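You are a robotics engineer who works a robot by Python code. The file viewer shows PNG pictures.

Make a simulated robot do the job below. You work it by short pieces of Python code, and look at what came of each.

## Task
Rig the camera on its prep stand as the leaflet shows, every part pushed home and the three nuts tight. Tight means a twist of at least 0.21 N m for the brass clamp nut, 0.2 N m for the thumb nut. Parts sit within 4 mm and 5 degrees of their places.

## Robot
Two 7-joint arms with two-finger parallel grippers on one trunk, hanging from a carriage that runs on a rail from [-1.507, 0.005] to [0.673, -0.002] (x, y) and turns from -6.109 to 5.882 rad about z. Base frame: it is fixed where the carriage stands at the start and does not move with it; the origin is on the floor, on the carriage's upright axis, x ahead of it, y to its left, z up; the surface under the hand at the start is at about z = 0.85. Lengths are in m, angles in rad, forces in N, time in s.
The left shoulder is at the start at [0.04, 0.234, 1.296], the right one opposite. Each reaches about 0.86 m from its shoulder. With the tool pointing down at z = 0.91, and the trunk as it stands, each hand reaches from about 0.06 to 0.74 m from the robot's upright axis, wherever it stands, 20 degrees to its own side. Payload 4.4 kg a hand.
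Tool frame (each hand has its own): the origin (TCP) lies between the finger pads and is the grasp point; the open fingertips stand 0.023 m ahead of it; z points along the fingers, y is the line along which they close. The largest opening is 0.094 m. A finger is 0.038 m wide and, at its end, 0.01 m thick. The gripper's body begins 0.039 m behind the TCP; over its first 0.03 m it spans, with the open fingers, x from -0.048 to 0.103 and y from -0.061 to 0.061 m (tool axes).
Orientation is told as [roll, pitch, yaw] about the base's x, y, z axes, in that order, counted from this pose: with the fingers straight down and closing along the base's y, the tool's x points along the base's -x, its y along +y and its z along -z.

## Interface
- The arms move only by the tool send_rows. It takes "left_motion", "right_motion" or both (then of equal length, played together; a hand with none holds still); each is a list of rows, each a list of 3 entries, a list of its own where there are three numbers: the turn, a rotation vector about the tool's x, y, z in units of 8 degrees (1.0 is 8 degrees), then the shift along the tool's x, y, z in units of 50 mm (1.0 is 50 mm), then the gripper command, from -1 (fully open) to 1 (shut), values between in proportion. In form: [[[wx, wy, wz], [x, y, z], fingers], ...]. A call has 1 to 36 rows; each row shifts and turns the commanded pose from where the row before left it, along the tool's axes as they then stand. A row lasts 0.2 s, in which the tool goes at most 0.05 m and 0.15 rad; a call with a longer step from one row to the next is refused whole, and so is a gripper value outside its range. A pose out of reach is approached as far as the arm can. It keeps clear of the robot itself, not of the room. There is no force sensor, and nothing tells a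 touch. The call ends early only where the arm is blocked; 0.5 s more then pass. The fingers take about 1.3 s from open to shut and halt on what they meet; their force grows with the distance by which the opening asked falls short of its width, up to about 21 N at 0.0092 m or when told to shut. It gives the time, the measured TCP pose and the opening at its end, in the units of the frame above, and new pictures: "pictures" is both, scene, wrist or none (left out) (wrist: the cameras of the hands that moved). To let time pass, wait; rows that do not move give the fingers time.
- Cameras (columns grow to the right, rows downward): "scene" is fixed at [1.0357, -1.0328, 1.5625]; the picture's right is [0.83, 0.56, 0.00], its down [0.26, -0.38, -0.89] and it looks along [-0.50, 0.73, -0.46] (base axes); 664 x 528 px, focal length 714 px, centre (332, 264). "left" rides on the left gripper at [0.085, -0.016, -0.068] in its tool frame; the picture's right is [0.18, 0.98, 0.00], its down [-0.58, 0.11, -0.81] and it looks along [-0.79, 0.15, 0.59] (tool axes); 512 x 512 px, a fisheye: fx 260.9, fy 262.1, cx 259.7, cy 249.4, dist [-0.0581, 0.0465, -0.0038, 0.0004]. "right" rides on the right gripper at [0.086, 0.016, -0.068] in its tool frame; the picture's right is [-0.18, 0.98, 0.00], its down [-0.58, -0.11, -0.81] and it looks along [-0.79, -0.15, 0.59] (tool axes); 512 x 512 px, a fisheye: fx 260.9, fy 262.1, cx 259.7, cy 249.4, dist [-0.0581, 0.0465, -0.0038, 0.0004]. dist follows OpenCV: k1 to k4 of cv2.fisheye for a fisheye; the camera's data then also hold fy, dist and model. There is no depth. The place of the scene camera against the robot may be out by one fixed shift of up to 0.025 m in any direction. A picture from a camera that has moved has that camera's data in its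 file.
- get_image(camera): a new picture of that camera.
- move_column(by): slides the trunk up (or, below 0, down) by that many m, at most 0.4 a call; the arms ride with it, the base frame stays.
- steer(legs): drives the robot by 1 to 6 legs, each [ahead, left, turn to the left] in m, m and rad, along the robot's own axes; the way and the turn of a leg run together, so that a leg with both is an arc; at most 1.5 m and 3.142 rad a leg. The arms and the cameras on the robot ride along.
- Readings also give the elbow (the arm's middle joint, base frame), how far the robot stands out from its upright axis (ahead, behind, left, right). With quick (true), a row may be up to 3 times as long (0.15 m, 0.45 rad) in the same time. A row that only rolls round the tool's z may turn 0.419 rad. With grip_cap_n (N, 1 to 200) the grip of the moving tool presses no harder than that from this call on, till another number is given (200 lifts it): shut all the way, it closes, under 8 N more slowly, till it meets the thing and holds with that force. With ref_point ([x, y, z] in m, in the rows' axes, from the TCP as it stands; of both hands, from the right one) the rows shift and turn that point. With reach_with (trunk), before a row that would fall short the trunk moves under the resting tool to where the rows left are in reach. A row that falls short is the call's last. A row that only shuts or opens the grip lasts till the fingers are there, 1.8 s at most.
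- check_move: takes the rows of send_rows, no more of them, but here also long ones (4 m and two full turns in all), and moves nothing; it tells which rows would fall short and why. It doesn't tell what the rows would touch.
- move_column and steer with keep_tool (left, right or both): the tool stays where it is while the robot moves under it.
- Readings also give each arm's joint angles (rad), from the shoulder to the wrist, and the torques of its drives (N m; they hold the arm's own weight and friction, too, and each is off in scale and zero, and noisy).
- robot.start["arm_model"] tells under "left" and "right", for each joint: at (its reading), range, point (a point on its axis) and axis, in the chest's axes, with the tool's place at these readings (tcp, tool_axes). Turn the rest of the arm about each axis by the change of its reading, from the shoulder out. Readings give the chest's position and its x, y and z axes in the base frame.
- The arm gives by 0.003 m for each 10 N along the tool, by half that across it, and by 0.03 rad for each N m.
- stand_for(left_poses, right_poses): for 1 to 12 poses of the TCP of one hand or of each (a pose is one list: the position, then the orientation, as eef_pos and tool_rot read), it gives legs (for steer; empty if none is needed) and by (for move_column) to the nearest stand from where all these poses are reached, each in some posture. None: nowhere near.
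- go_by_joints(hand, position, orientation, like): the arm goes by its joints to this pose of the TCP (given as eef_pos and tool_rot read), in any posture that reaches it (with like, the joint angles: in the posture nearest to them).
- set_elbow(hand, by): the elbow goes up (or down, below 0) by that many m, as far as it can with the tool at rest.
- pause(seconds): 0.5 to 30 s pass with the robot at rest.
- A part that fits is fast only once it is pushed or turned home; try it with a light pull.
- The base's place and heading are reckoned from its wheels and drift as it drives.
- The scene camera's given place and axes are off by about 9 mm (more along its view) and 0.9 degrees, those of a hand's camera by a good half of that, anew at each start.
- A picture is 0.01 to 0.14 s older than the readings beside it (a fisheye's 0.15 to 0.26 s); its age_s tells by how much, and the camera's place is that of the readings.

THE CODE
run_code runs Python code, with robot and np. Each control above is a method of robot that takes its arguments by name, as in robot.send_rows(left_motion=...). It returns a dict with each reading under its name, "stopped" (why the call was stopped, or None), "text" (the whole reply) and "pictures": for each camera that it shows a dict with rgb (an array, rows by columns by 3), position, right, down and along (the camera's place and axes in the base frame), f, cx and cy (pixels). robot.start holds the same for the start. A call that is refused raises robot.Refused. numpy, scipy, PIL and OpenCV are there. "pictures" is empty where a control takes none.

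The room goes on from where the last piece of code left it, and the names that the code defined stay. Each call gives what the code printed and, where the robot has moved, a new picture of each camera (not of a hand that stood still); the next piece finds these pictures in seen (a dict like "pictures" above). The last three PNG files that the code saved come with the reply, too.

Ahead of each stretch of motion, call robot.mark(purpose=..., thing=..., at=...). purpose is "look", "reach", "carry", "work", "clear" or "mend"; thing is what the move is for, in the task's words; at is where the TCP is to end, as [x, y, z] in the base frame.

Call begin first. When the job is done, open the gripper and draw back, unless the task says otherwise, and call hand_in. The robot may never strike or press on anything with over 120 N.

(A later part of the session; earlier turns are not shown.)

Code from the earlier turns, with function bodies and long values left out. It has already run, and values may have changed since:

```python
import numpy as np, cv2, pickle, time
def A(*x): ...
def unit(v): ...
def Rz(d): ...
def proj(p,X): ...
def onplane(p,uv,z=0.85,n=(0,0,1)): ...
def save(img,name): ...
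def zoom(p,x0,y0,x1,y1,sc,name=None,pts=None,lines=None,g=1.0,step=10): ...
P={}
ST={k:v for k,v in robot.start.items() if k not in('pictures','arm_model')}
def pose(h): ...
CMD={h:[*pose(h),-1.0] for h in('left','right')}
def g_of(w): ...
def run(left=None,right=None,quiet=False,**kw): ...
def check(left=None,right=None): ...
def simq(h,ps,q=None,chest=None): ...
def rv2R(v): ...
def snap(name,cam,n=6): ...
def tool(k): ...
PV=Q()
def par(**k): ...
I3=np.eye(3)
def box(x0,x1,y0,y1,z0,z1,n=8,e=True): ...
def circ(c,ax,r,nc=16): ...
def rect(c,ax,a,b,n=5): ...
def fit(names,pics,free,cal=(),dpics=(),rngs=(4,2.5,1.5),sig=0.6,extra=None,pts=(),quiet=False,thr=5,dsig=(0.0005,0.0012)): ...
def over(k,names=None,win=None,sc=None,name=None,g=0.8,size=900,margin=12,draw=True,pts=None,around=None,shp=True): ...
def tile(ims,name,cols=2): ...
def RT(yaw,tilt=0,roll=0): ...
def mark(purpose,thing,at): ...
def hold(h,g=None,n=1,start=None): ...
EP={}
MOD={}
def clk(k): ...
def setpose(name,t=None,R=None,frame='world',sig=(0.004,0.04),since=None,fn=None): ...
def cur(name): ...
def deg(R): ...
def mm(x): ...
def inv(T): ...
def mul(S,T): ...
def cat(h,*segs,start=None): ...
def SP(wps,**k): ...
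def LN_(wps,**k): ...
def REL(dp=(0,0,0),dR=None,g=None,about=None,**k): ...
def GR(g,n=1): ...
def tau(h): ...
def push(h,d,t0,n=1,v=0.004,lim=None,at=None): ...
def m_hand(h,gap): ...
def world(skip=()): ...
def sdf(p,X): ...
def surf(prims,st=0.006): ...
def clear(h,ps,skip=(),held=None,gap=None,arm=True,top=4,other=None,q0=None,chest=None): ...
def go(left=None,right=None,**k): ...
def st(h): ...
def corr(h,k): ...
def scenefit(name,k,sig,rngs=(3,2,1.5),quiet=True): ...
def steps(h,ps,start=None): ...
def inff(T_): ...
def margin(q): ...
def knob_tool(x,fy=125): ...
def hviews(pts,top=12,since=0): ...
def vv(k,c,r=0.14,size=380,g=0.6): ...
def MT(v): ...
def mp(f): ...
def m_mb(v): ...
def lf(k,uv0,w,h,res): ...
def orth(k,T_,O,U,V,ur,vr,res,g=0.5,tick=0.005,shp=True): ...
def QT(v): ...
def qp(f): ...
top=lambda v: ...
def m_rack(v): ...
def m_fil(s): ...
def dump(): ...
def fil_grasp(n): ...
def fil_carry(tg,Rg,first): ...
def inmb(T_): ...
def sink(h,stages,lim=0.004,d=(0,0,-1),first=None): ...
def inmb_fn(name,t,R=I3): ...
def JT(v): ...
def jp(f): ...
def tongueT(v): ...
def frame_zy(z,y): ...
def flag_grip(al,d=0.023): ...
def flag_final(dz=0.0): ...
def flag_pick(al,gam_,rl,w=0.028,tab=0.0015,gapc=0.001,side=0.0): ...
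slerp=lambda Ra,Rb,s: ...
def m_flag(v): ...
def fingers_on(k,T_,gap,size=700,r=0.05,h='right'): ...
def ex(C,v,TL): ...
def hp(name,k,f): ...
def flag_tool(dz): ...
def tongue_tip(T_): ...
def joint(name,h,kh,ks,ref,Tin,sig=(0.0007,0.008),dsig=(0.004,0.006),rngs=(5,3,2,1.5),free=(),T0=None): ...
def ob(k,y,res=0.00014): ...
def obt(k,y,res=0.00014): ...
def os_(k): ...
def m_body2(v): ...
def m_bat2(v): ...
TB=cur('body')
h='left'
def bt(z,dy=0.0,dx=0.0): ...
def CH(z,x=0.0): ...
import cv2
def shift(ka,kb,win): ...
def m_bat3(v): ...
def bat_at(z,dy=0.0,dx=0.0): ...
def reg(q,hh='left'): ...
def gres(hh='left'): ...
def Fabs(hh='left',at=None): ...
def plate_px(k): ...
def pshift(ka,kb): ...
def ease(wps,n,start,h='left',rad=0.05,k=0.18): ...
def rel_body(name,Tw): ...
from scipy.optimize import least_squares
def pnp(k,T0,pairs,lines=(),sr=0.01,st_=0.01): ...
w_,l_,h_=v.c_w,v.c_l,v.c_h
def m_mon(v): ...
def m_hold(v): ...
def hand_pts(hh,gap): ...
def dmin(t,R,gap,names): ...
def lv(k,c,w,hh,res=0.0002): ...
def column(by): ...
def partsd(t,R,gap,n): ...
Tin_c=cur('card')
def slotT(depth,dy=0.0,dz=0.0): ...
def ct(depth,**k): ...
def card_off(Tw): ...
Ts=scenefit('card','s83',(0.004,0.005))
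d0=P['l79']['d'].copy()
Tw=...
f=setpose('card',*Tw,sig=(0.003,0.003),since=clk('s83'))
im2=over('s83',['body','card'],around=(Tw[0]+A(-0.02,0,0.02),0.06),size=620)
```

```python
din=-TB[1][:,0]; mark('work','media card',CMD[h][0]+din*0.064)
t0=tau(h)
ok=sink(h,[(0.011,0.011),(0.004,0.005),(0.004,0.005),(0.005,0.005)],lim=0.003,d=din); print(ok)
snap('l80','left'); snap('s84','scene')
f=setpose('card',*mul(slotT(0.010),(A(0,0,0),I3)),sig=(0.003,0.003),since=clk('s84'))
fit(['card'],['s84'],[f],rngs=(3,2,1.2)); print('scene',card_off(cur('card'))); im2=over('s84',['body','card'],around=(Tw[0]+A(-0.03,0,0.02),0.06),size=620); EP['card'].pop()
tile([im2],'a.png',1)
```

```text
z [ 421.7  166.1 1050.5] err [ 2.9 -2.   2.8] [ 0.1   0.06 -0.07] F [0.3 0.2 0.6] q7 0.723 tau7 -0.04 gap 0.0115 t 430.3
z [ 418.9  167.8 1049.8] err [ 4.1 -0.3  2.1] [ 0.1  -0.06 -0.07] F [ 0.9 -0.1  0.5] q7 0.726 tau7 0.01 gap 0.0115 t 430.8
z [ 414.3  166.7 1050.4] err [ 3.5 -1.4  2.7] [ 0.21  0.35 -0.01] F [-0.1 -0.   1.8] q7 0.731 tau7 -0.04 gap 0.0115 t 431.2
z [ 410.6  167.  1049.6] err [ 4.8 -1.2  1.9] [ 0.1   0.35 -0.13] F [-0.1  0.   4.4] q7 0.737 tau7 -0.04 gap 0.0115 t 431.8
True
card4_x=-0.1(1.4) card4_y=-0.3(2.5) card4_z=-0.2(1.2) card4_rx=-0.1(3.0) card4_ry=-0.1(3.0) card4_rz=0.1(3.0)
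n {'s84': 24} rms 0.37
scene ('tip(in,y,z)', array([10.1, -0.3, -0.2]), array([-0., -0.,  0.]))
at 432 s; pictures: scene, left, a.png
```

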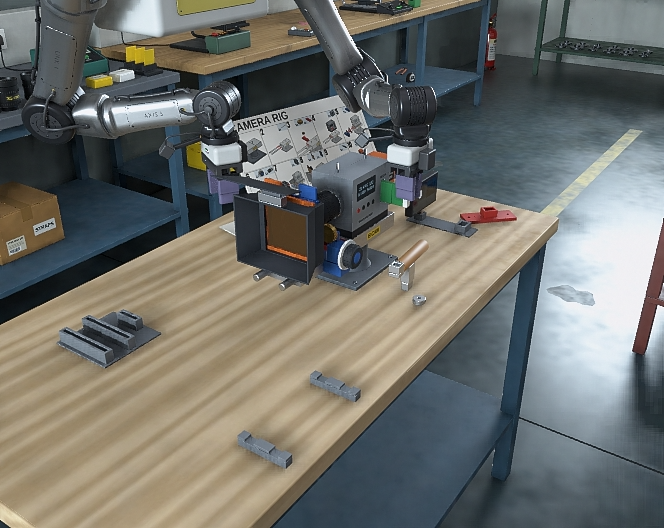

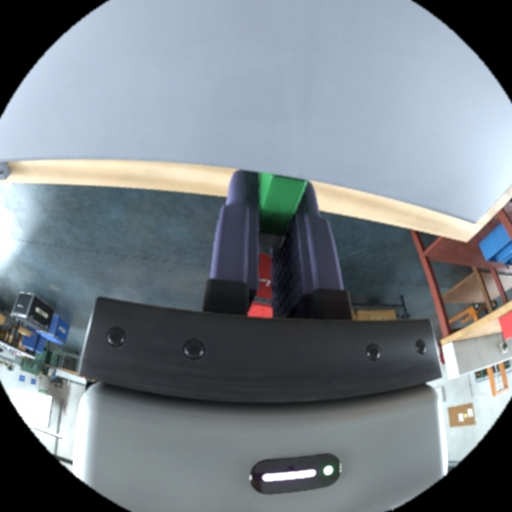

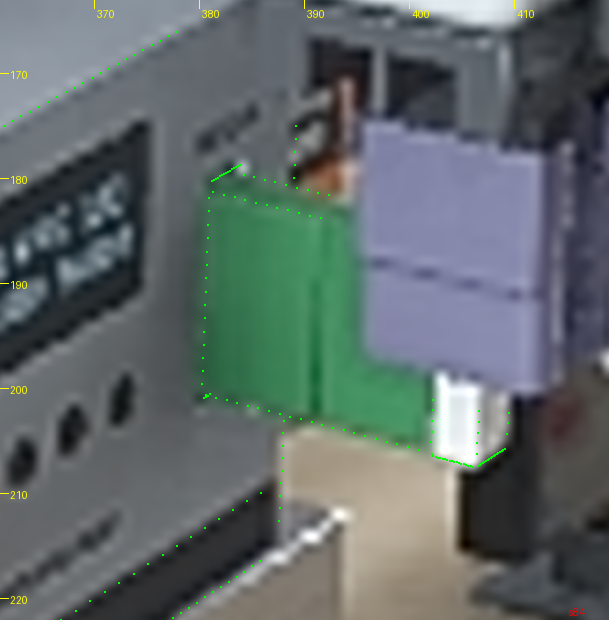

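```python
run(left=cat(h,REL(din*0.028+A(0,0,0.0008),v=0.01)),quiet=True); st(h)
push(h,din*0.003,t0,n=4,v=0.004,lim=7)
snap('l81','left'); snap('s85','scene')
def card_scene(k,dep):
    f=setpose('card',*slotT(dep),sig=(0.004,0.003),since=clk(k))
    e=EP['card'][-1]
    fit(['card'],[k],[f],rngs=(3,2,1.2),quiet=True); T_=cur('card'); print('scene',card_off(T_)); im=over(k,['body','card'],around=(slotT(0.05)[0]+A(0.03,0,0.02),0.05),size=620); EP['card'].pop(); return im
tile([card_scene('s85',(0.4207-pose(h)[0][0]))],'a.png',1); print(ST['left_elbow'])
```

```text
z [ 382.7  167.7 1050.9] err [ 4.9 -0.6  2.4] [ 0.04  0.17 -0.01] F [0.8 0.  2.7] q7 0.77 tau7 0.02 gap 0.0115 t 432.8
pos [ 379.   167.6 1049.5] err [ 4.2 -0.8  1. ] [ 0.15  0.17 -0.12] F [0.6 0.4 3.1] gap 0.0115
pos [ 377.1  167.3 1051.1] err [ 5.3 -1.1  2.6] [ 0.04  0.06 -0.01] F [ 0.7 -0.6  3. ] gap 0.0115
pos [ 373.4  168.1 1049.6] err [ 4.6 -0.3  1.1] [ 0.04  0.06 -0.01] F [ 1.3 -0.2  2.8] gap 0.0115
pos [ 372.6  168.7 1051. ] err [6.8 0.3 2.5] [ 0.15  0.06 -0.12] F [2.7 0.7 2.6] gap 0.0115
scene ('tip(in,y,z)', array([49.2, -0.3,  0.7]), array([ 0., -0.,  0.]))
[0.134, 0.3862, 1.1706]
at 435 s; pictures: scene, left, a.png
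```

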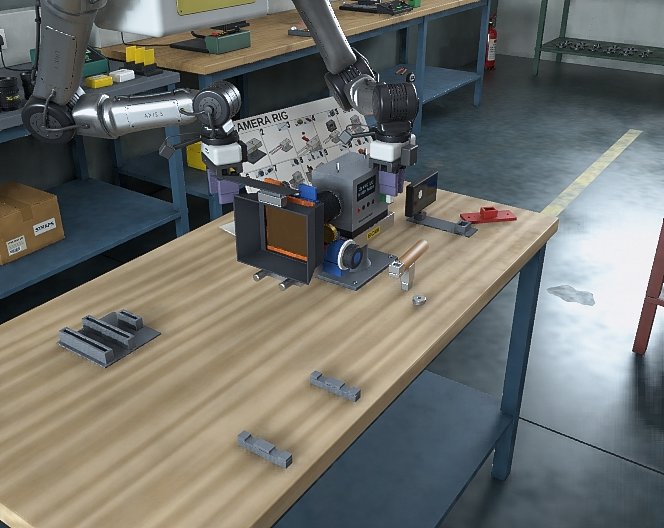

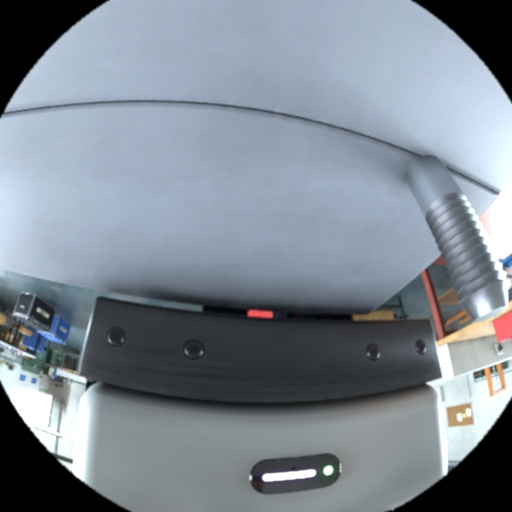

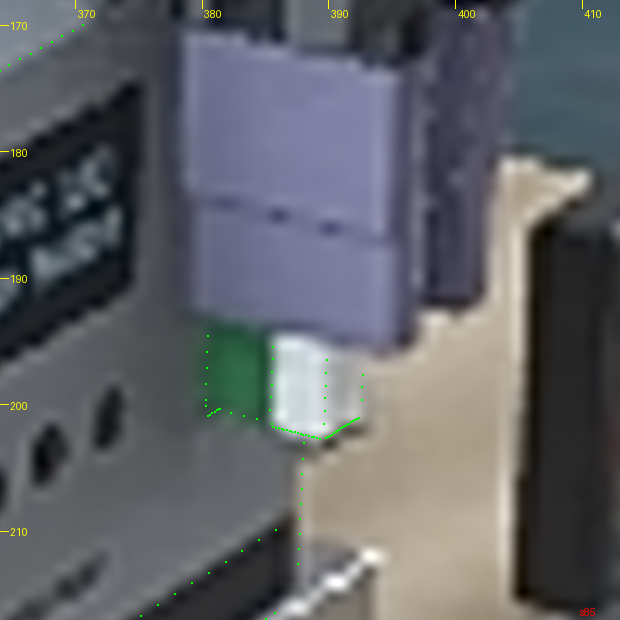

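```python
def hand_vs_body(k):
    fit(['body'],[k],[],dpics=[k],rngs=(20,12,7,4,2,1.2),dsig=(0.004,0.004),quiet=True); e=mul(inv(TB),tool(k)); print(k,'TCP in body',mm(e[0]),card_off(mul(tool(k),Tin_c)))
P['l81']['d']=A(0.001,0.002,0.001,0,0,0); hand_vs_body('l81')
push(h,din*0.002,t0,n=4,v=0.004,lim=11)
snap('l82','left'); snap('s86','scene'); P['l82']['d']=A(0.001,0.002,0.001,0,0,0); hand_vs_body('l82')
tile([over('l82',['body'],win=(0,60,512,350),size=900),card_scene('s86',0.05)],'a.png',2)
```

```text
l81 TCP in body [71.  50.1 84.2] ('tip(in,y,z)', array([47.9,  6.8, -2.5]), array([ 0.14,  0.05, -0.26]))
pos [ 372.6  168.7 1051.3] err [8.8 0.3 2.8] [ 0.15  0.   -0.01] F [7.8 1.3 4.5] gap 0.0115
pos [ 372.5  168.8 1051.3] err [10.7  0.4  2.8] [ 0.04 -0.05  0.1 ] F [12.1  0.2  0.7] gap 0.0116
l82 TCP in body [70.8 49.7 84.7] ('tip(in,y,z)', array([48.1,  6. , -2.2]), array([ 0.03, -0.16, -0.01]))
scene ('tip(in,y,z)', array([49.6,  0.5,  0.6]), array([-0., -0.,  0.]))
at 436 s; pictures: scene, a.png
```

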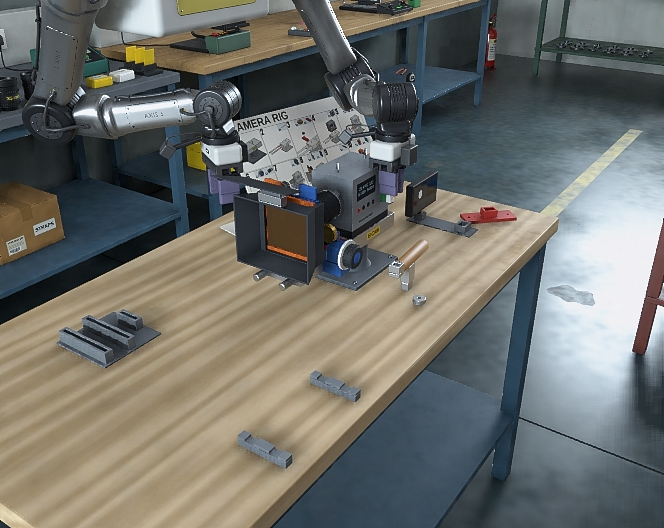

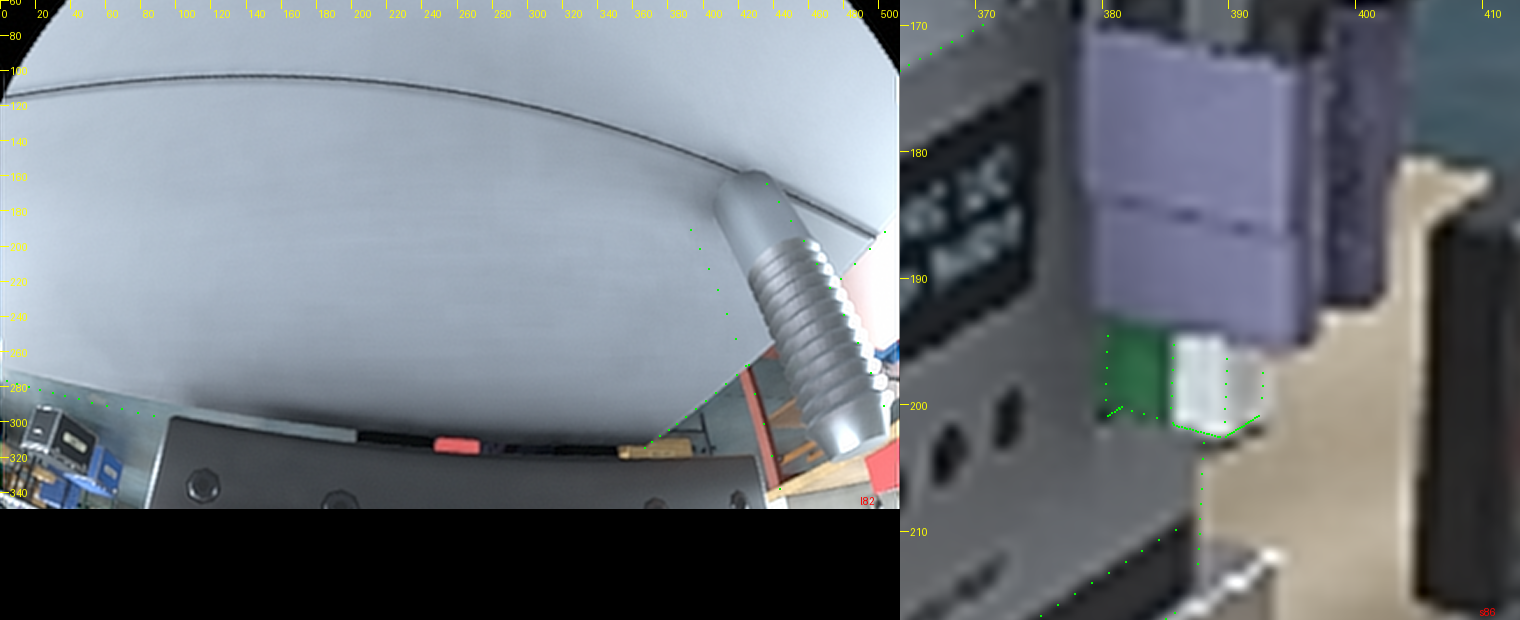

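```python
P['l82']['d']=A(0.001,0.002,0.001,0,0,0)
fit(['body'],['l82'],[],dpics=['l82'],rngs=(0.1,),dsig=(0.004,0.004),quiet=True) if False else None
v=PV
pairs=[((0,v.c_s2,h_),A(427,171),4),((0,v.c_s2,h_+v.c_sh),A(483,309),4)]
E1=((w_,l_,h_),(w_,-l_,h_)); E2=((w_,l_,h_),(-w_,l_,h_)); E3=((-0.002,l_,h_),(-0.002,-l_,h_))
save(zoom(P['l82'],0,90,512,330,3,g=0.8),'a.png')
# edge points by column scan
im=P['l82']['rgb'].astype(float).mean(2)
def col_edge(x,y0,y1): g=np.abs(np.diff(cv2.GaussianBlur(im,(0,0),0.8)[y0:y1,x])); i=g.argmax(); return A(x,y0+i+0.5)
def col_dark(x,y0,y1): return A(x,y0+im[y0:y1,x].argmin())
lines=[(*E1,col_edge(x,y-6,y+6),0.7) for x,y in((10,274),(60,285),(250,308),(350,314))]+[(*E2,col_edge(x,y-8,y+8),0.7) for x,y in((380,303),(410,279),(490,203))]+[(*E3,col_dark(x,y-8,y+8),2) for x,y in((20,112),(150,103),(300,121),(380,143))]
def pnp2(k,T0,pairs,lines,sr):
    p=P[k]
    def f(x):
        t=T0[0]+x[:3]; R=rv2R(x[3:])@T0[1]; r=[]
        for X,uv,s in pairs: r+=list((proj(p,t+R@np.asarray(X))-uv)/s)
        for X0,X1,uv,s in lines:
            a,b=t+R@np.asarray(X0)-p['position'],t+R@np.asarray(X1)-p['position']; n=unit(np.cross(a,b)); d=unit(onplane(p,uv,p['position']@p['along']+1,p['along'])-p['position']); r.append(n@d*p['f']/s)
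        return np.concatenate([r,x[:3]/0.02,x[3:]/sr])
    o=least_squares(f,np.zeros(6),x_scale=0.001); print('res',np.round(o.fun[:-6],1),'d',np.round(o.x*1000,1)); return T0[0]+o.x[:3],rv2R(o.x[3:])@T0[1]
TBx=pnp2('l82',TB,pairs,lines,0.004)
cam=inv(TBx)[0]+inv(TBx)[1]@P['l82']['position']; print('cam in body',mm(cam))
print('cam in tool (cal)',mm(inv(tool('l79'))[0]+inv(tool('l79'))[1]@P['l79']['position']),mm(inv(tool('l78'))[0]+inv(tool('l78'))[1]@P['l78']['position']))
```

```text
res [-0.9  0.5  2.   1.4  0.2 -1.1 -0.9  1.1  1.2  3.3 -3.1  0.3  0.2  0.2 -0. ] d [  3.9   5.7  -4.3  -4.4 -12.7   7.5]
cam in body [-13.4  25.9 150.2]
cam in tool (cal) [ 81.5 -17.4 -62. ] [ 81.5 -17.4 -62. ]
at 436 s; pictures: a.png
```

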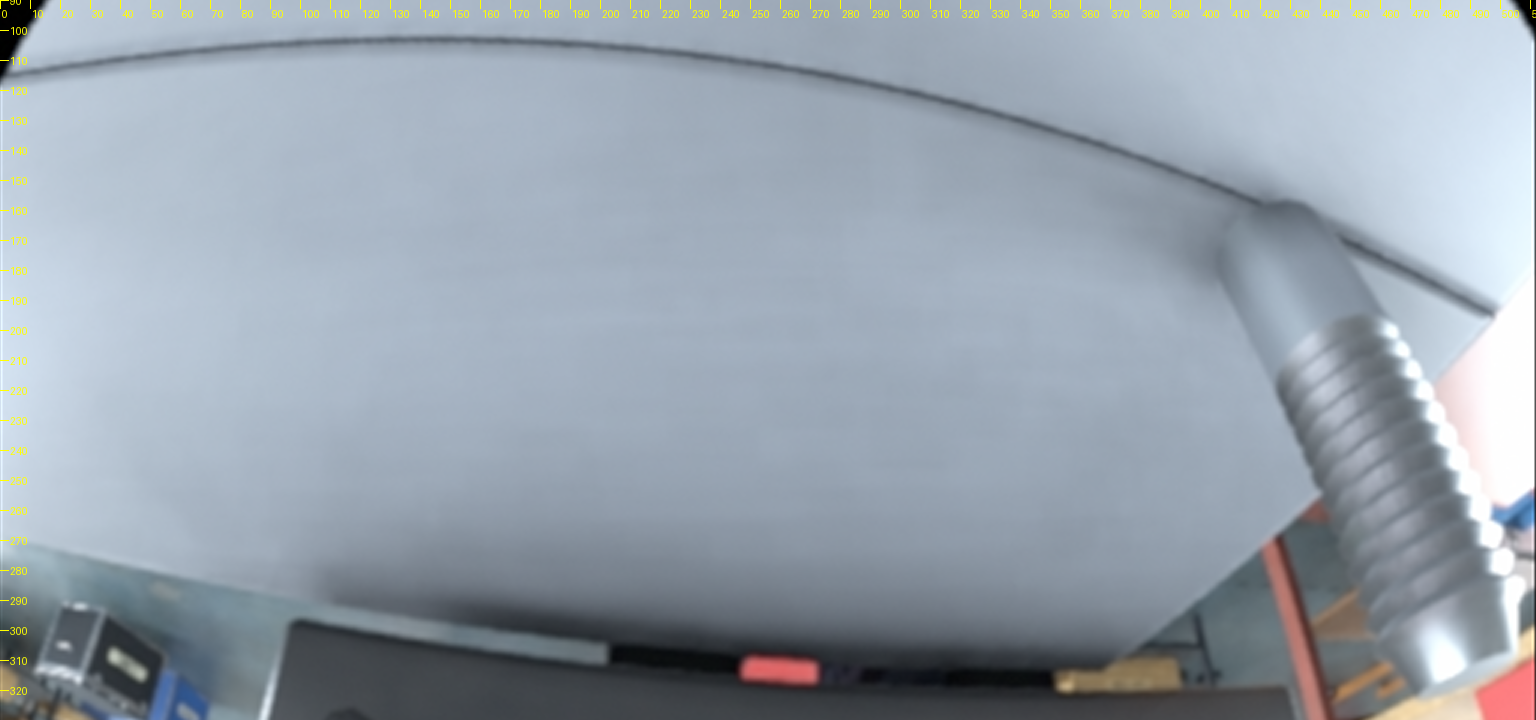

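```python
run(left=cat(h,REL(-din*0.0065,v=0.008)),quiet=True); st(h)
push(h,-din*0.002,t0,n=3,v=0.004,lim=5)
snap('l83','left'); snap('s87','scene')
im=P['l83']['rgb'].astype(float).mean(2); im0=P['l82']['rgb'].astype(float).mean(2)
print([(im0[80:160,x].argmin()+80,im[60:160,x].argmin()+60) for x in(100,200,300)])
tile([card_scene('s87',0.048)],'a.png',1)
```

```text
z [ 372.7  168.5 1050.6] err [4.4 0.1 2.1] [-0.02  0.46 -0.01] F [0.5 1.3 3.6] q7 0.78 tau7 0.06 gap 0.0115 t 436.8
pos [ 373.7  168.2 1050.6] err [ 3.4 -0.2  2.1] [-0.02  0.46 -0.01] F [-0.5  2.1  3.6] gap 0.0115
pos [ 376.9  167.9 1050.5] err [ 4.6 -0.5  2. ] [-0.07  0.35 -0.13] F [0.6 1.2 1.2] gap 0.0115
pos [ 378.6  167.9 1050.9] err [ 4.3 -0.5  2.4] [-0.07  0.46 -0.07] F [-0.7  1.5  3. ] gap 0.0115
[(104, 101), (105, 95), (120, 62)]
scene ('tip(in,y,z)', array([44.7,  1.7, -0.5]), array([0., 0., 0.]))
at 439 s; pictures: scene, left, a.png
```

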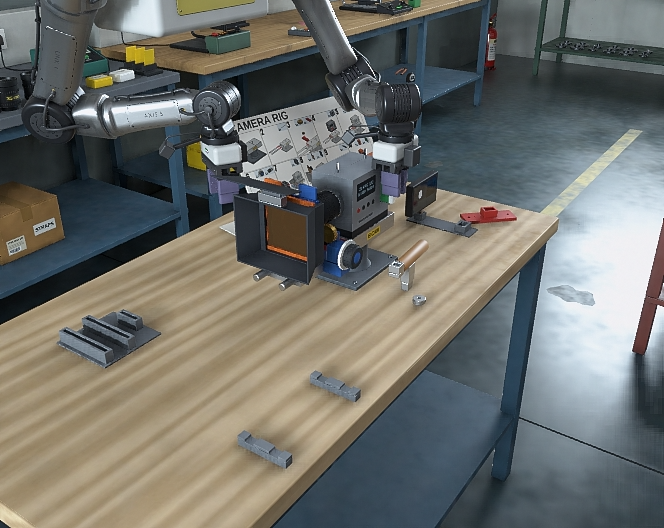

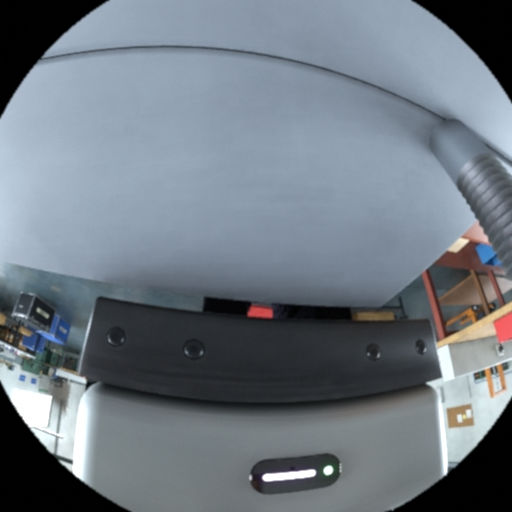

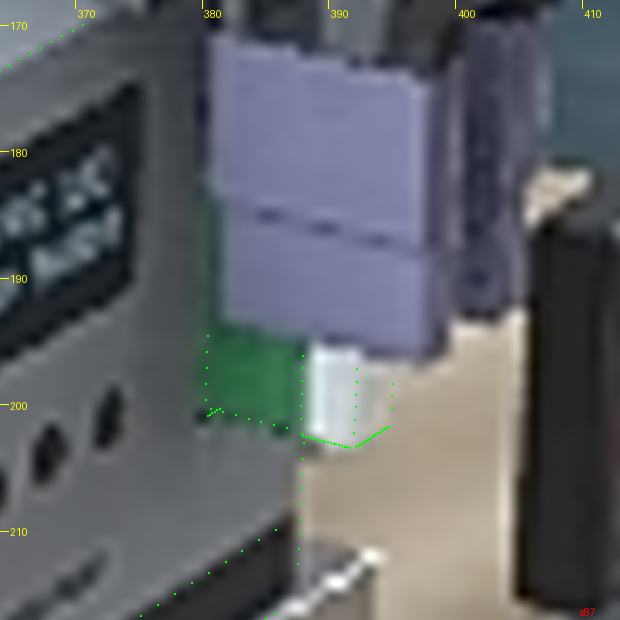

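```python
run(left=cat(h,GR(g_of(0.019)),REL(-din*0.0245,v=0.013),GR(1.0)),quiet=True); st(h)
run(left=cat(h,REL(din*0.009,v=0.005)),quiet=True); st(h)
push(h,din*0.003,t0,n=7,v=0.004,lim=17)
snap('l84','left'); snap('s88','scene')
tile([card_scene('s88',0.0496+(0.3924-pose(h)[0][0]))],'a.png',1)
```

```text
z [ 402.3  166.3 1051.2] err [ 3.5 -1.9  2.7] [-0.07  0.46 -0.07] F [0.1 0.1 2.3] q7 0.744 tau7 -0.01 gap 0.0 t 440.7
z [ 394.9  168.  1051.7] err [ 5.1 -0.3  3.2] [-0.07  0.46  0.04] F [1.  0.  1.6] q7 0.764 tau7 -0.07 gap 0.0 t 441.5
pos [ 392.4  168.8 1050. ] err [5.6 0.5 1.5] [-0.07  0.46  0.04] F [ 3.1 -0.4  3.4] gap 0.0
pos [ 392.3  169.1 1050.3] err [8.5 0.8 1.8] [-0.08  0.12  0.27] F [ 8.2 -0.6  2.5] gap 0.0
pos [ 390.9  166.5 1051.7] err [10.1 -1.8  3.2] [-0.08 -0.4   0.22] F [13.9 -0.4  2. ] gap 0.0
pos [ 390.6  166.6 1052.2] err [12.8 -1.7  3.7] [-0.02 -0.86  0.27] F [21.6 -0.5  1.2] gap 0.0
scene ('tip(in,y,z)', array([49.9,  1. ,  0.4]), array([-0.,  0.,  0.]))
at 443 s; pictures: scene, right, left, a.png
```

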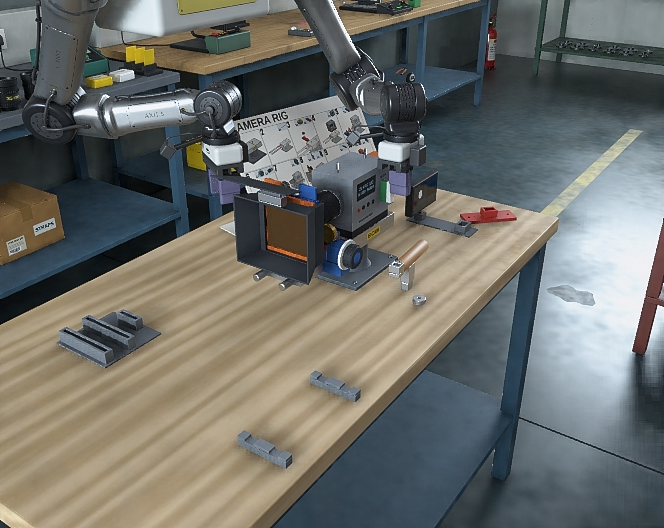

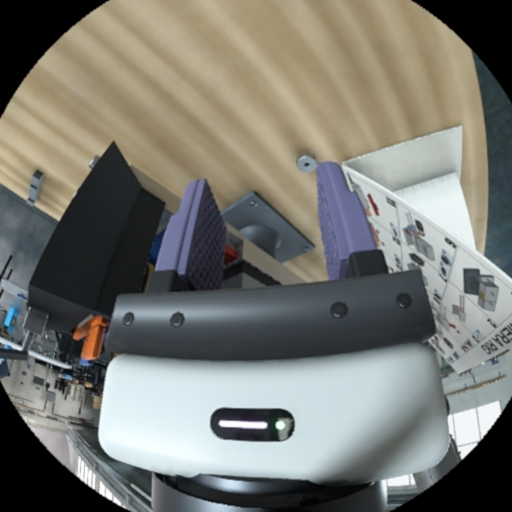

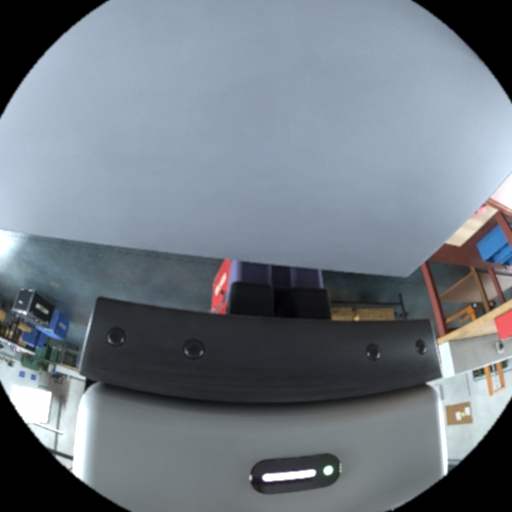

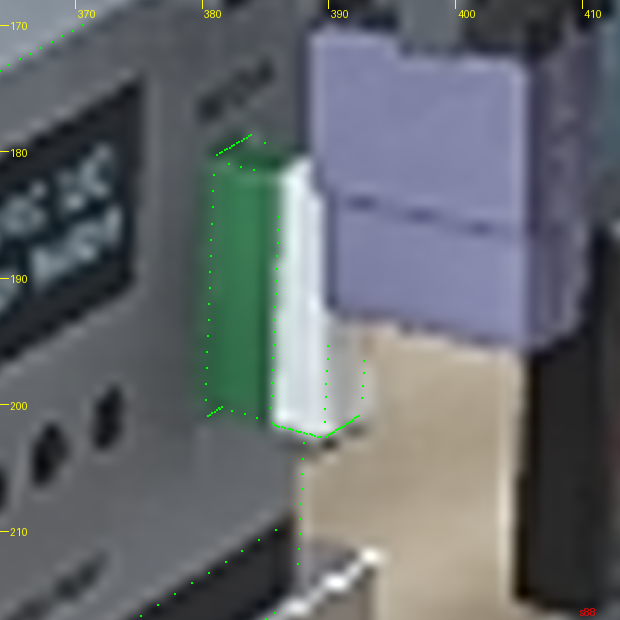

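```python
setpose('card',*slotT(0.0498),sig=(0.001,0.005)); dump()
print({k:round(PV[k]*1000,1) for k in('nt_r','nt_h','nt_hr')})
snap('r94','right')
fit(['han','n1','top','holder','mon','stand','body'],['l79','l58','l71','l64','l72','s88','l49'],['n1x','n1y','hax','hay','haa','tpx','tpy','tpa'],dpics=['l71','l64'],rngs=(4,2,1.2),dsig=(0.003,0.004))
fit(['n2','stand','mb'],['r94','r93'],['n2x','n2y'],dpics=['r94','r93'],rngs=(5,3,2,1.2),dsig=(0.003,0.004))
Wd=world(('n1','n2'))
def dm(hh,t,R,gap,names):
    X=t+surf(m_hand(hh,gap))@R.T; return min((round(min(sdf(p,X).min() for p in Wd[n])*1000,1),n) for n in names)
for nm,hh in(('n1','left'),('n1','right'),('n2','right')):
    t=cur(nm)[0]+A(0,0,0.0235)
    print(nm,hh,mm(t),[(y,dm(hh,t,RT(y,0),0.04,['han','stand','body','leaflet','knob','ff','sup','hood','mb','lens','clamp'])) for y in range(-180,180,20)])
```

```text
{'nt_r': 12.4, 'nt_h': 13.9, 'nt_hr': 2.6}
hax=446.1(0.1) hay=119.9(0.1) haa=69.5(1.5) n1x=496.0(0.2) n1y=80.2(0.3) tpx=443.7(0.1) tpy=544.5(0.1) tpa=-783.4(3.1)
l71 [-1.4 -1.7  2.8  3.4 -4.2  7.6]; l64 [ 0.7  2.7  0.8  0.7 -3.  -7.6]; n {'l79': 282, 'l58': 596, 'l71': 136, 'l64': 224, 'l72': 199, 's88': 526, 'l49': 491} rms 0.5
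n2x=151.9(0.3) n2y=52.7(0.4)
r94 [-0.7  2.9  0.  -0.6  4.8 -1. ]; r93 [ 2.3  2.4  2.  -3.   1.7 -3.2]; n {'r94': 210, 'r93': 262} rms 0.47
n1 left [496.   80.2 875. ] [(-180, (-12.8, 'han')), (-160, (-10.1, 'han')), (-140, (-11.7, 'han')), (-120, (-11.6, 'han')), (-100, (-11.7, 'han')), (-80, (-11.3, 'han')), (-60, (-8.7, 'han')), (-40, (-9.2, 'han')), (-20, (-2.5, 'han')), (0, (6.8, 'han')), (20, (-5.2, 'han')), (40, (-11.7, 'han')), (60, (-11.6, 'han')), (80, (-11.7, 'han')), (100, (-11.3, 'han')), (120, (-8.7, 'han')), (140, (-11.7, 'han')), (160, (-12.0, 'han'))]
n1 right [496.   80.2 875. ] [(-180, (-12.8, 'han')), (-160, (-10.1, 'han')), (-140, (-11.7, 'han')), (-120, (-11.6, 'han')), (-100, (-11.7, 'han')), (-80, (-11.3, 'han')), (-60, (-8.7, 'han')), (-40, (-9.2, 'han')), (-20, (-2.5, 'han')), (0, (6.8, 'han')), (20, (-5.2, 'han')), (40, (-11.7, 'han')), (60, (-11.6, 'han')), (80, (-11.7, 'han')), (100, (-11.3, 'han')), (120, (-8.7, 'han')), (140, (-11.7, 'han')), (160, (-12.0, 'han'))]
n2 right [151.9  52.7 875. ] [(-180, (-0.3, 'stand')), (-160, (-10.9, 'stand')), (-140, (-3.1, 'stand')), (-120, (12.7, 'leaflet')), (-100, (11.5, 'leaflet')), (-80, (21.0, 'leaflet')), (-60, (18.7, 'leaflet')), (-40, (-3.5, 'leaflet')), (-20, (-3.8, 'leaflet')), (0, (11.8, 'leaflet')), (20, (12.6, 'leaflet')), (40, (15.4, 'leaflet')), (60, (12.7, 'leaflet')), (80, (11.5, 'leaflet')), (100, (21.0, 'leaflet')), (120, (25.5, 'leaflet')), (140, (25.4, 'ff')), (160, (3.7, 'sup'))]
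at 443 s; pictures: none, as the robot has not moved
```

```python
Tt=cur('top'); yt=np.degrees(np.arctan2(Tt[1][1,0],Tt[1][0,0])); print(mm(Tt[0]),yt)
Rt=RT(yt-90,0); tt=Tt[0]+A(0,0,0.0315); dT=A(0.003,0.0,0.002); t,R,g=CMD[h]
p=cat(h,LN_([[t+A(0.02,0,0.002),R,g]],v=0.02),SP([[t+A(0.05,0.02,0.025),RT(-10,0),g],[A(0.445,0.36,1.05),RT(-75,0),g_of(0.03)],[tt-dT+A(0,0,0.06),Rt,g_of(0.05)]],v=0.04,wv=0.14,rad=0.04))
print(len(p),steps(h,p)); clear(h,[(a+dT,b,c) for a,b,c in p],top=6)
p1=cat(h,LN_([[tt-dT,Rt,g_of(0.042)]],v=0.025),start=p[-1]); check(left=p+p1); print(np.round(simq(h,p+p1)[-1][0],2))
```

```text
[443.7 544.5 851.5] -44.88611434559959
19 [0.139 0.033]
left [('card/hand', -2.9, 0), ('body/hand', 9.2, 1), ('bat/hand', 36.4, 0), ('top/hand', 46.3, 18), ('body/arm', 52.7, 0), ('leaflet/arm', 59.7, 0)] ik 0.0 [ 0.46  0.89 -0.89  0.98  1.18 -1.02 -2.38]
every row is in reach
[ 0.5   0.71 -0.89  0.63  1.21 -0.9  -2.58]
at 443 s; pictures: scene
```

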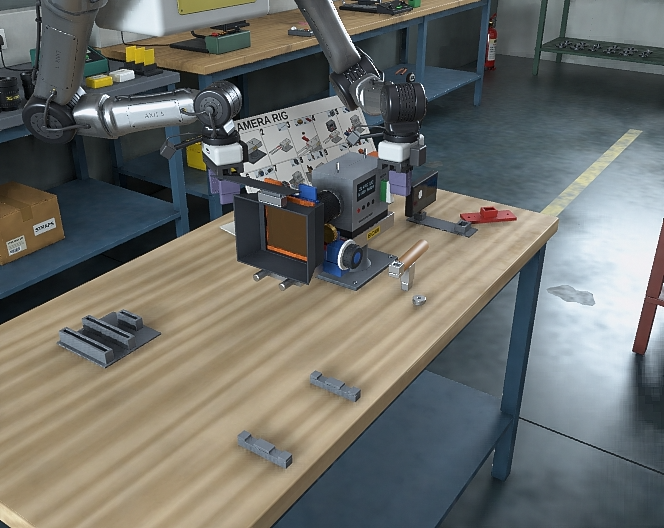

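```python
mark('clear','media card',p[1][0]); run(left=p[:2],quiet=True)
mark('reach','top plate',tt); go(left=p[2:]); snap('l85','left'); snap('s89','scene')
fit(['top','holder','mon'],['l85','s89','l58','l49','l47'],['tpx','tpy','tpa','p_l','p_w','p_h','p_sw','p_sl','p_sh','p_hw','p_hl','p_hr'],dpics=['l85'],rngs=(7,5,3,2,1.2),dsig=(0.003,0.005))
Tt=cur('top'); dT,dR=corr(h,'l85'); print(mm(Tt[0]),deg(Tt[1]),mm(dT),deg(dR))
tile([over('l85',['top'],size=800),card_scene('s89',0.05)],'a.png')
```

```text
t 448.3 chest [0.0005, 0.0011, 1.5054]
left pos [0.4438 0.5421 0.9415] err mm [ 3.1 -2.4  0.5] deg [-0.2   0.2   0.01] gap 0.0499 
   q [0.475, 0.887, -0.908, 0.979, 1.187, -1.016, -2.375] tau [13.47, 13.65, 8.79, 0.94, -0.02, 0.11, 0.01] elbow [0.1759, 0.5082, 1.288]
tpx=443.4(0.1) tpy=544.9(0.2) tpa=-780.8(2.5) p_l=65.4(0.2) p_w=24.0(0.1) p_h=7.0(0.2) p_sw=13.8(0.1) p_sl=13.6(0.4) p_sh=24.9(0.3) p_hw=8.1(0.1) p_hl=12.1(0.2) p_hr=2.9(0.1)
l85 [ 2.2  2.2  1.7  3.5 -2.3  9.5]; n {'l85': 151, 's89': 197, 'l58': 229, 'l49': 181, 'l47': 138} rms 0.46
[443.4 544.9 851.5] [  0.     0.   -44.74] [ 5.8 -0.2  2.7] [-0.09  0.08  0.45]
scene ('tip(in,y,z)', array([50.,  0., -0.]), array([-0., -0.,  0.]))
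at 448 s; pictures: scene, right, left, a.png
```

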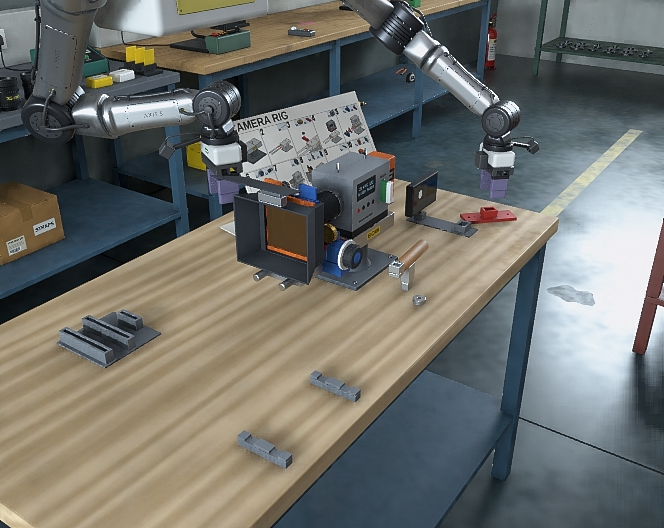

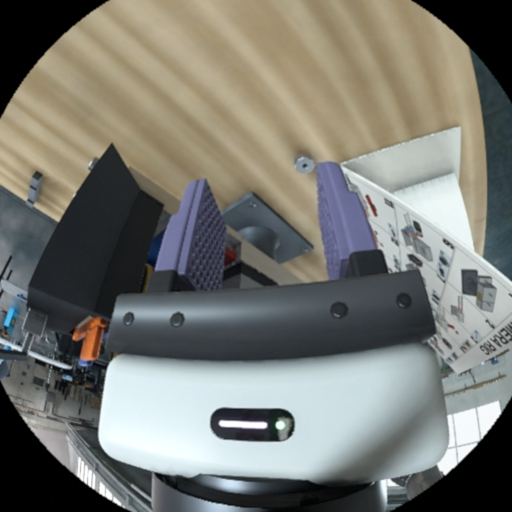

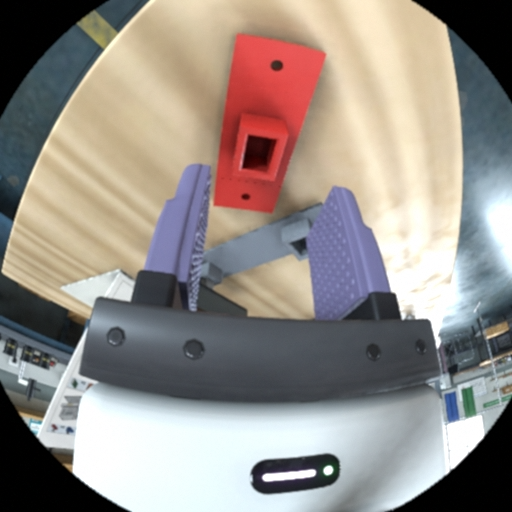

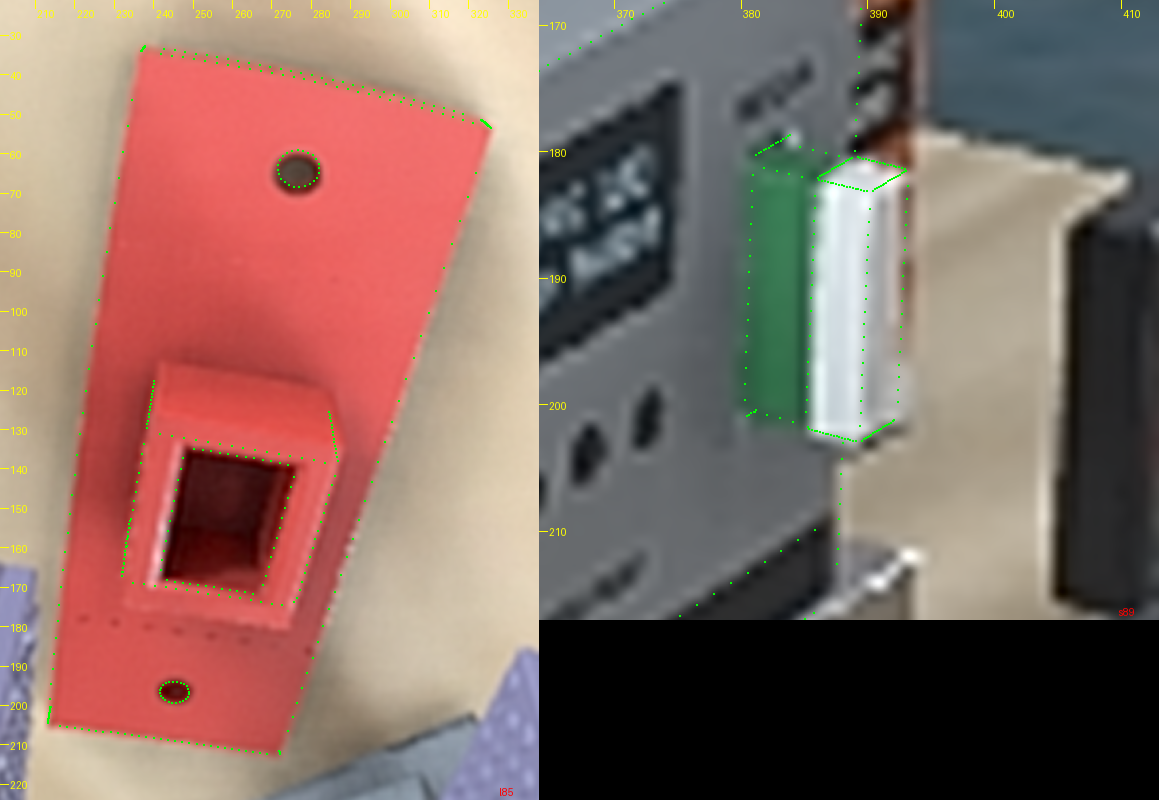

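```python
par(p_sl=(0.0175,0.001),p_hr=(0.0033,0.0003)); PV.p_sl,PV.p_hr=0.0175,0.0033
yt=np.degrees(np.arctan2(Tt[1][1,0],Tt[1][0,0])); Rt=dR.T@RT(yt-90,0); tt=Tt[0]+A(0,0,0.0315)
go(left=cat(h,LN_([[tt-dT+A(0,0,0.008),Rt,g_of(0.044)]],v=0.026),LN_([[tt-dT,Rt,g_of(0.044)]],v=0.008)),quiet=True); snap('l86','left')
fit(['top','holder','mon'],['l86'],['p_sl'],dpics=['l86'],rngs=(7,5,3,2,1.2),dsig=(0.003,0.005))
e_=mul(inv(Tt),tool('l86')); print(mm(e_[0]),deg(e_[1]@RT(-90,0).T))
save(over('l86',['top'],size=800),'a.png')
```

```text
p_sl=18.0(0.4)
l86 [ 1.9  1.5 -0.8  0.3  1.5 -1.3]; n {'l86': 87} rms 0.41
[-0.5 -1.3 29.7] [ 0.   -0.02 -0.3 ]
at 450 s; pictures: scene, left, a.png
```

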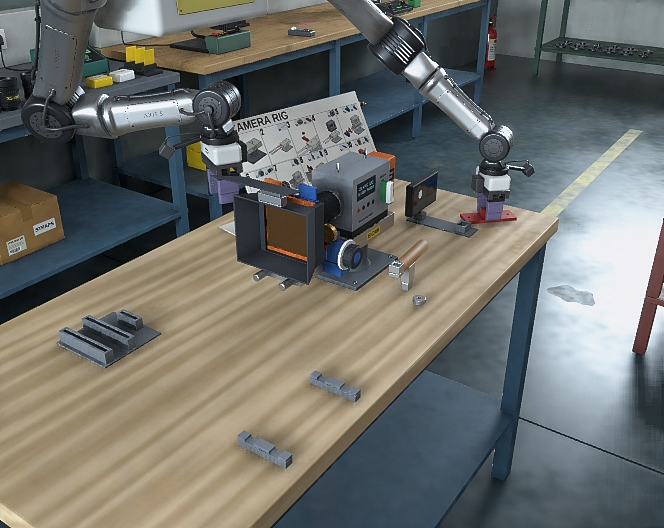

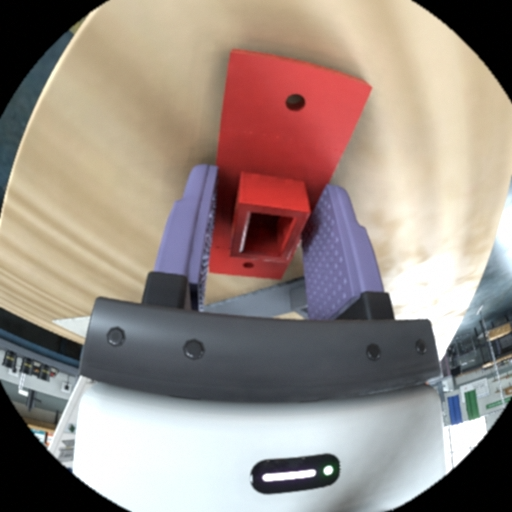

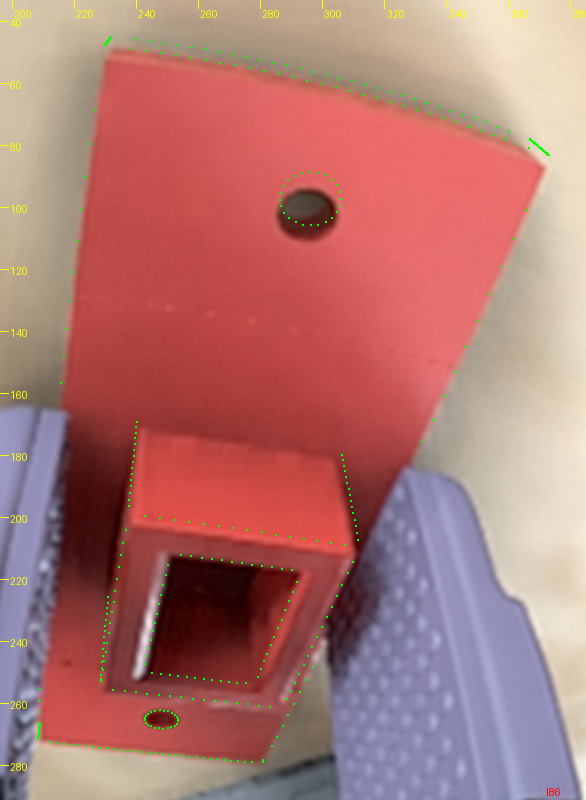

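```python
run(left=hold(h,1.0),quiet=True); t0=tau(h); st(h); snap('l87','left')
mark('carry','top plate',TB[0]+A(0,0,0.124+0.031+0.025))
go(left=cat(h,REL((0,0,0.018),v=0.009)),quiet=True); st(h); snap('l88','left')
Ti0=inv((A(0,0.0005,0.031),RT(-90,0)))
for k in('l87','l88'):
    f=setpose('top',*Ti0,frame='left',sig=(0.002,0.01),since=clk(k)-0.1); fit(['top'],[k],[f],rngs=(8,5,3,2,1.2)); Ti=cur('top'); print(mm(inv(Ti)[0]),deg(inv(Ti)[1]@RT(-90,0).T))
Tin_t=Ti
tile([over(k,['top'],size=700) for k in('l87','l88')],'a.png')
```

```text
z [440.1 542.3 882.3] err [ 2.5 -2.8  2. ] [-0.05 -0.04  0.2 ] F [0. 0. 0.] q7 -2.574 tau7 -0.01 gap 0.0263 t 450.6
z [439.7 544.2 900.2] err [ 2.1 -0.9  1.9] [-0.05 -0.04  0.2 ] F [-1.6  0.1 -0.4] q7 -2.494 tau7 0.0 gap 0.0263 t 451.6
top1_x=0.4(0.1) top1_y=0.4(0.2) top1_z=-0.6(0.1) top1_rx=-0.9(6.4) top1_ry=-3.2(2.6) top1_rz=3.9(2.9)
n {'l87': 68} rms 0.44
[-0.4 -0.  30.4] [0.19 0.05 0.23]
top2_x=0.3(0.1) top2_y=0.5(0.2) top2_z=-0.5(0.1) top2_rx=-3.4(6.4) top2_ry=-3.4(2.8) top2_rz=2.9(3.0)
n {'l88': 72} rms 0.44
[-0.4  0.1 30.5] [0.19 0.2  0.17]
at 452 s; pictures: scene, left, a.png
```

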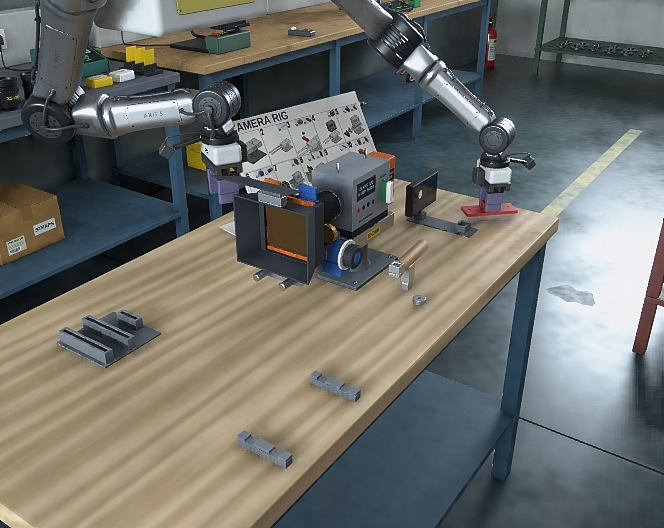

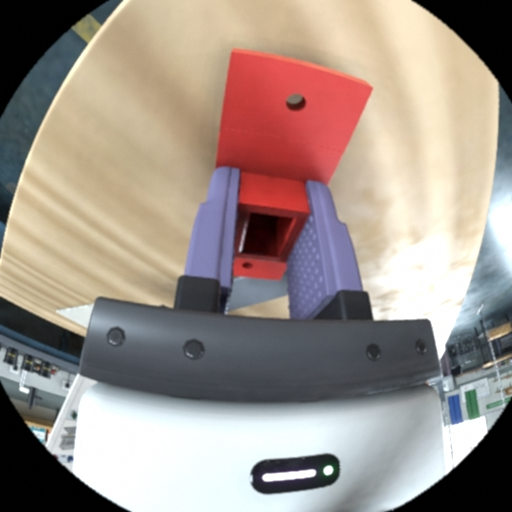

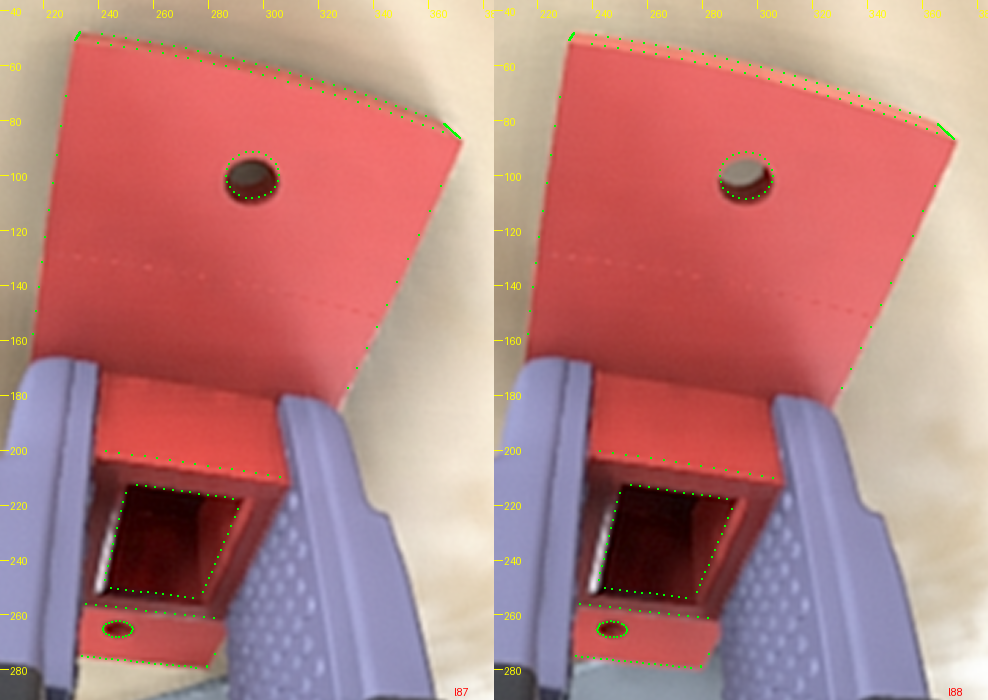

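```python
par(p_hy=(0.0515,0.001))
def m_top2(v): return [box(-v.p_w,v.p_w,-v.p_l,v.p_l,0,v.p_h,n=10),box(-v.p_sw,v.p_sw,-v.p_sl,v.p_sl,v.p_h-0.001,v.p_sh,n=5),rect((0,0,v.p_sh+1e-4),'z',v.p_hw,v.p_hl,n=4)]+[circ((0,s*v.p_hy,v.p_h+1e-4),'z',v.p_hr,nc=14) for s in(-1,1)]
MOD['top']=m_top2
fit(['top'],['l88','l85','l87'],[f,'p_hy','p_hr','p_l','p_w','p_sw','p_sl','p_sh','p_h'],rngs=(3,2,1.2)); Tin_t=cur('top'); print(mm(inv(Tin_t)[0]),deg(inv(Tin_t)[1]@RT(-90,0).T))
def topT(dz=0.0): return mul(TB,(A(0,(PV.c_s1+PV.c_s2)/2,PV.c_h+dz),I3))
dT=A(0.004,0.0005,0.002); e=mul(topT(0.028),inv(Tin_t)); e=(e[0]-dT,e[1])
pc=ease([[A(0.435,0.52,0.97),RT(-130,0),1.0],[A(0.385,0.36,1.14),RT(-105,0),1.0],[e[0]+A(0.01,0.04,0.01),e[1],1.0],[e[0],e[1],1.0]],35,CMD[h],rad=0.06)
print(steps(h,pc)); clear(h,[(a+dT,b,c) for a,b,c in pc],skip=('top',),held='top',gap=0.027,top=7,other=CMD['right'])
```

```text
p_l=65.3(0.1) p_w=24.1(0.1) p_h=7.2(0.1) p_sw=13.7(0.1) p_sl=17.0(0.1) p_sh=25.5(0.1) p_hr=3.2(0.0) top2_x=0.4(0.1) top2_y=0.3(0.1) top2_z=-0.7(0.2) top2_rx=-2.7(5.9) top2_ry=-1.0(2.6) top2_rz=5.1(2.4) p_hy=51.2(0.1)
n {'l88': 89, 'l85': 123, 'l87': 82} rms 0.41
[-0.2  0.  30.3] [0.06 0.15 0.29]
[0.036 0.019]
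left [('body/held', 7.0, 34), ('body/hand', 21.3, 30), ('table/held', 23.1, 0), ('holder/held', 23.1, 1), ('table/hand', 30.5, 0), ('bat/held', 37.9, 21), ('bat/hand', 48.4, 23)] ik 0.0 [ 0.44  0.59 -1.02  2.3   0.73 -1.93 -0.29]
at 452 s; pictures: none, as the robot has not moved
```

```python
go(left=pc); snap('l89','left'); snap('s90','scene')
def top_off(Tw): e=mul(inv(topT(0.021)),Tw); return mm(e[0]),deg(e[1])
fit(['body','bat','card','top'],['l89'],[],dpics=['l89'],rngs=(12,8,5,3,2,1.2),dsig=(0.004,0.005))
print(top_off(mul(tool('l89'),Tin_t)),mm(corr(h,'l89')[0]))
Ts=scenefit('top','s90',(0.004,0.005)); print('scene',top_off(Ts))
tile([over('l89',['body','bat','card','top'],win=(80,0,500,330),size=900),over('s90',['body','top'],around=(topT(0.02)[0],0.08),size=620)],'a.png')
```

```text
t 459.0 chest [0.0006, 0.0011, 1.5054]
left pos [0.3054 0.1245 1.1468] err mm [ 5.  -0.7  3.2] deg [-0.06  0.25  0.15] gap 0.0263 
   q [0.602, 0.648, -1.201, 2.293, 0.822, -1.813, -0.162] tau [12.64, 4.19, 9.21, 4.71, 0.0, 0.12, -0.05] elbow [0.2313, 0.4344, 1.2498]

l89 [ 1.3  3.   0.2 -1.3  0.4 -4.5]; n {'l89': 203} rms 0.46
(array([1.5, 1.4, 9.1]), array([-0.24,  0.19, -0.16])) [5.6 2.1 4.1]
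scene (array([ 0.5, -0. ,  8.5]), array([-0.2 ,  0.21, -0.12]))
at 459 s; pictures: scene, left, a.png
```

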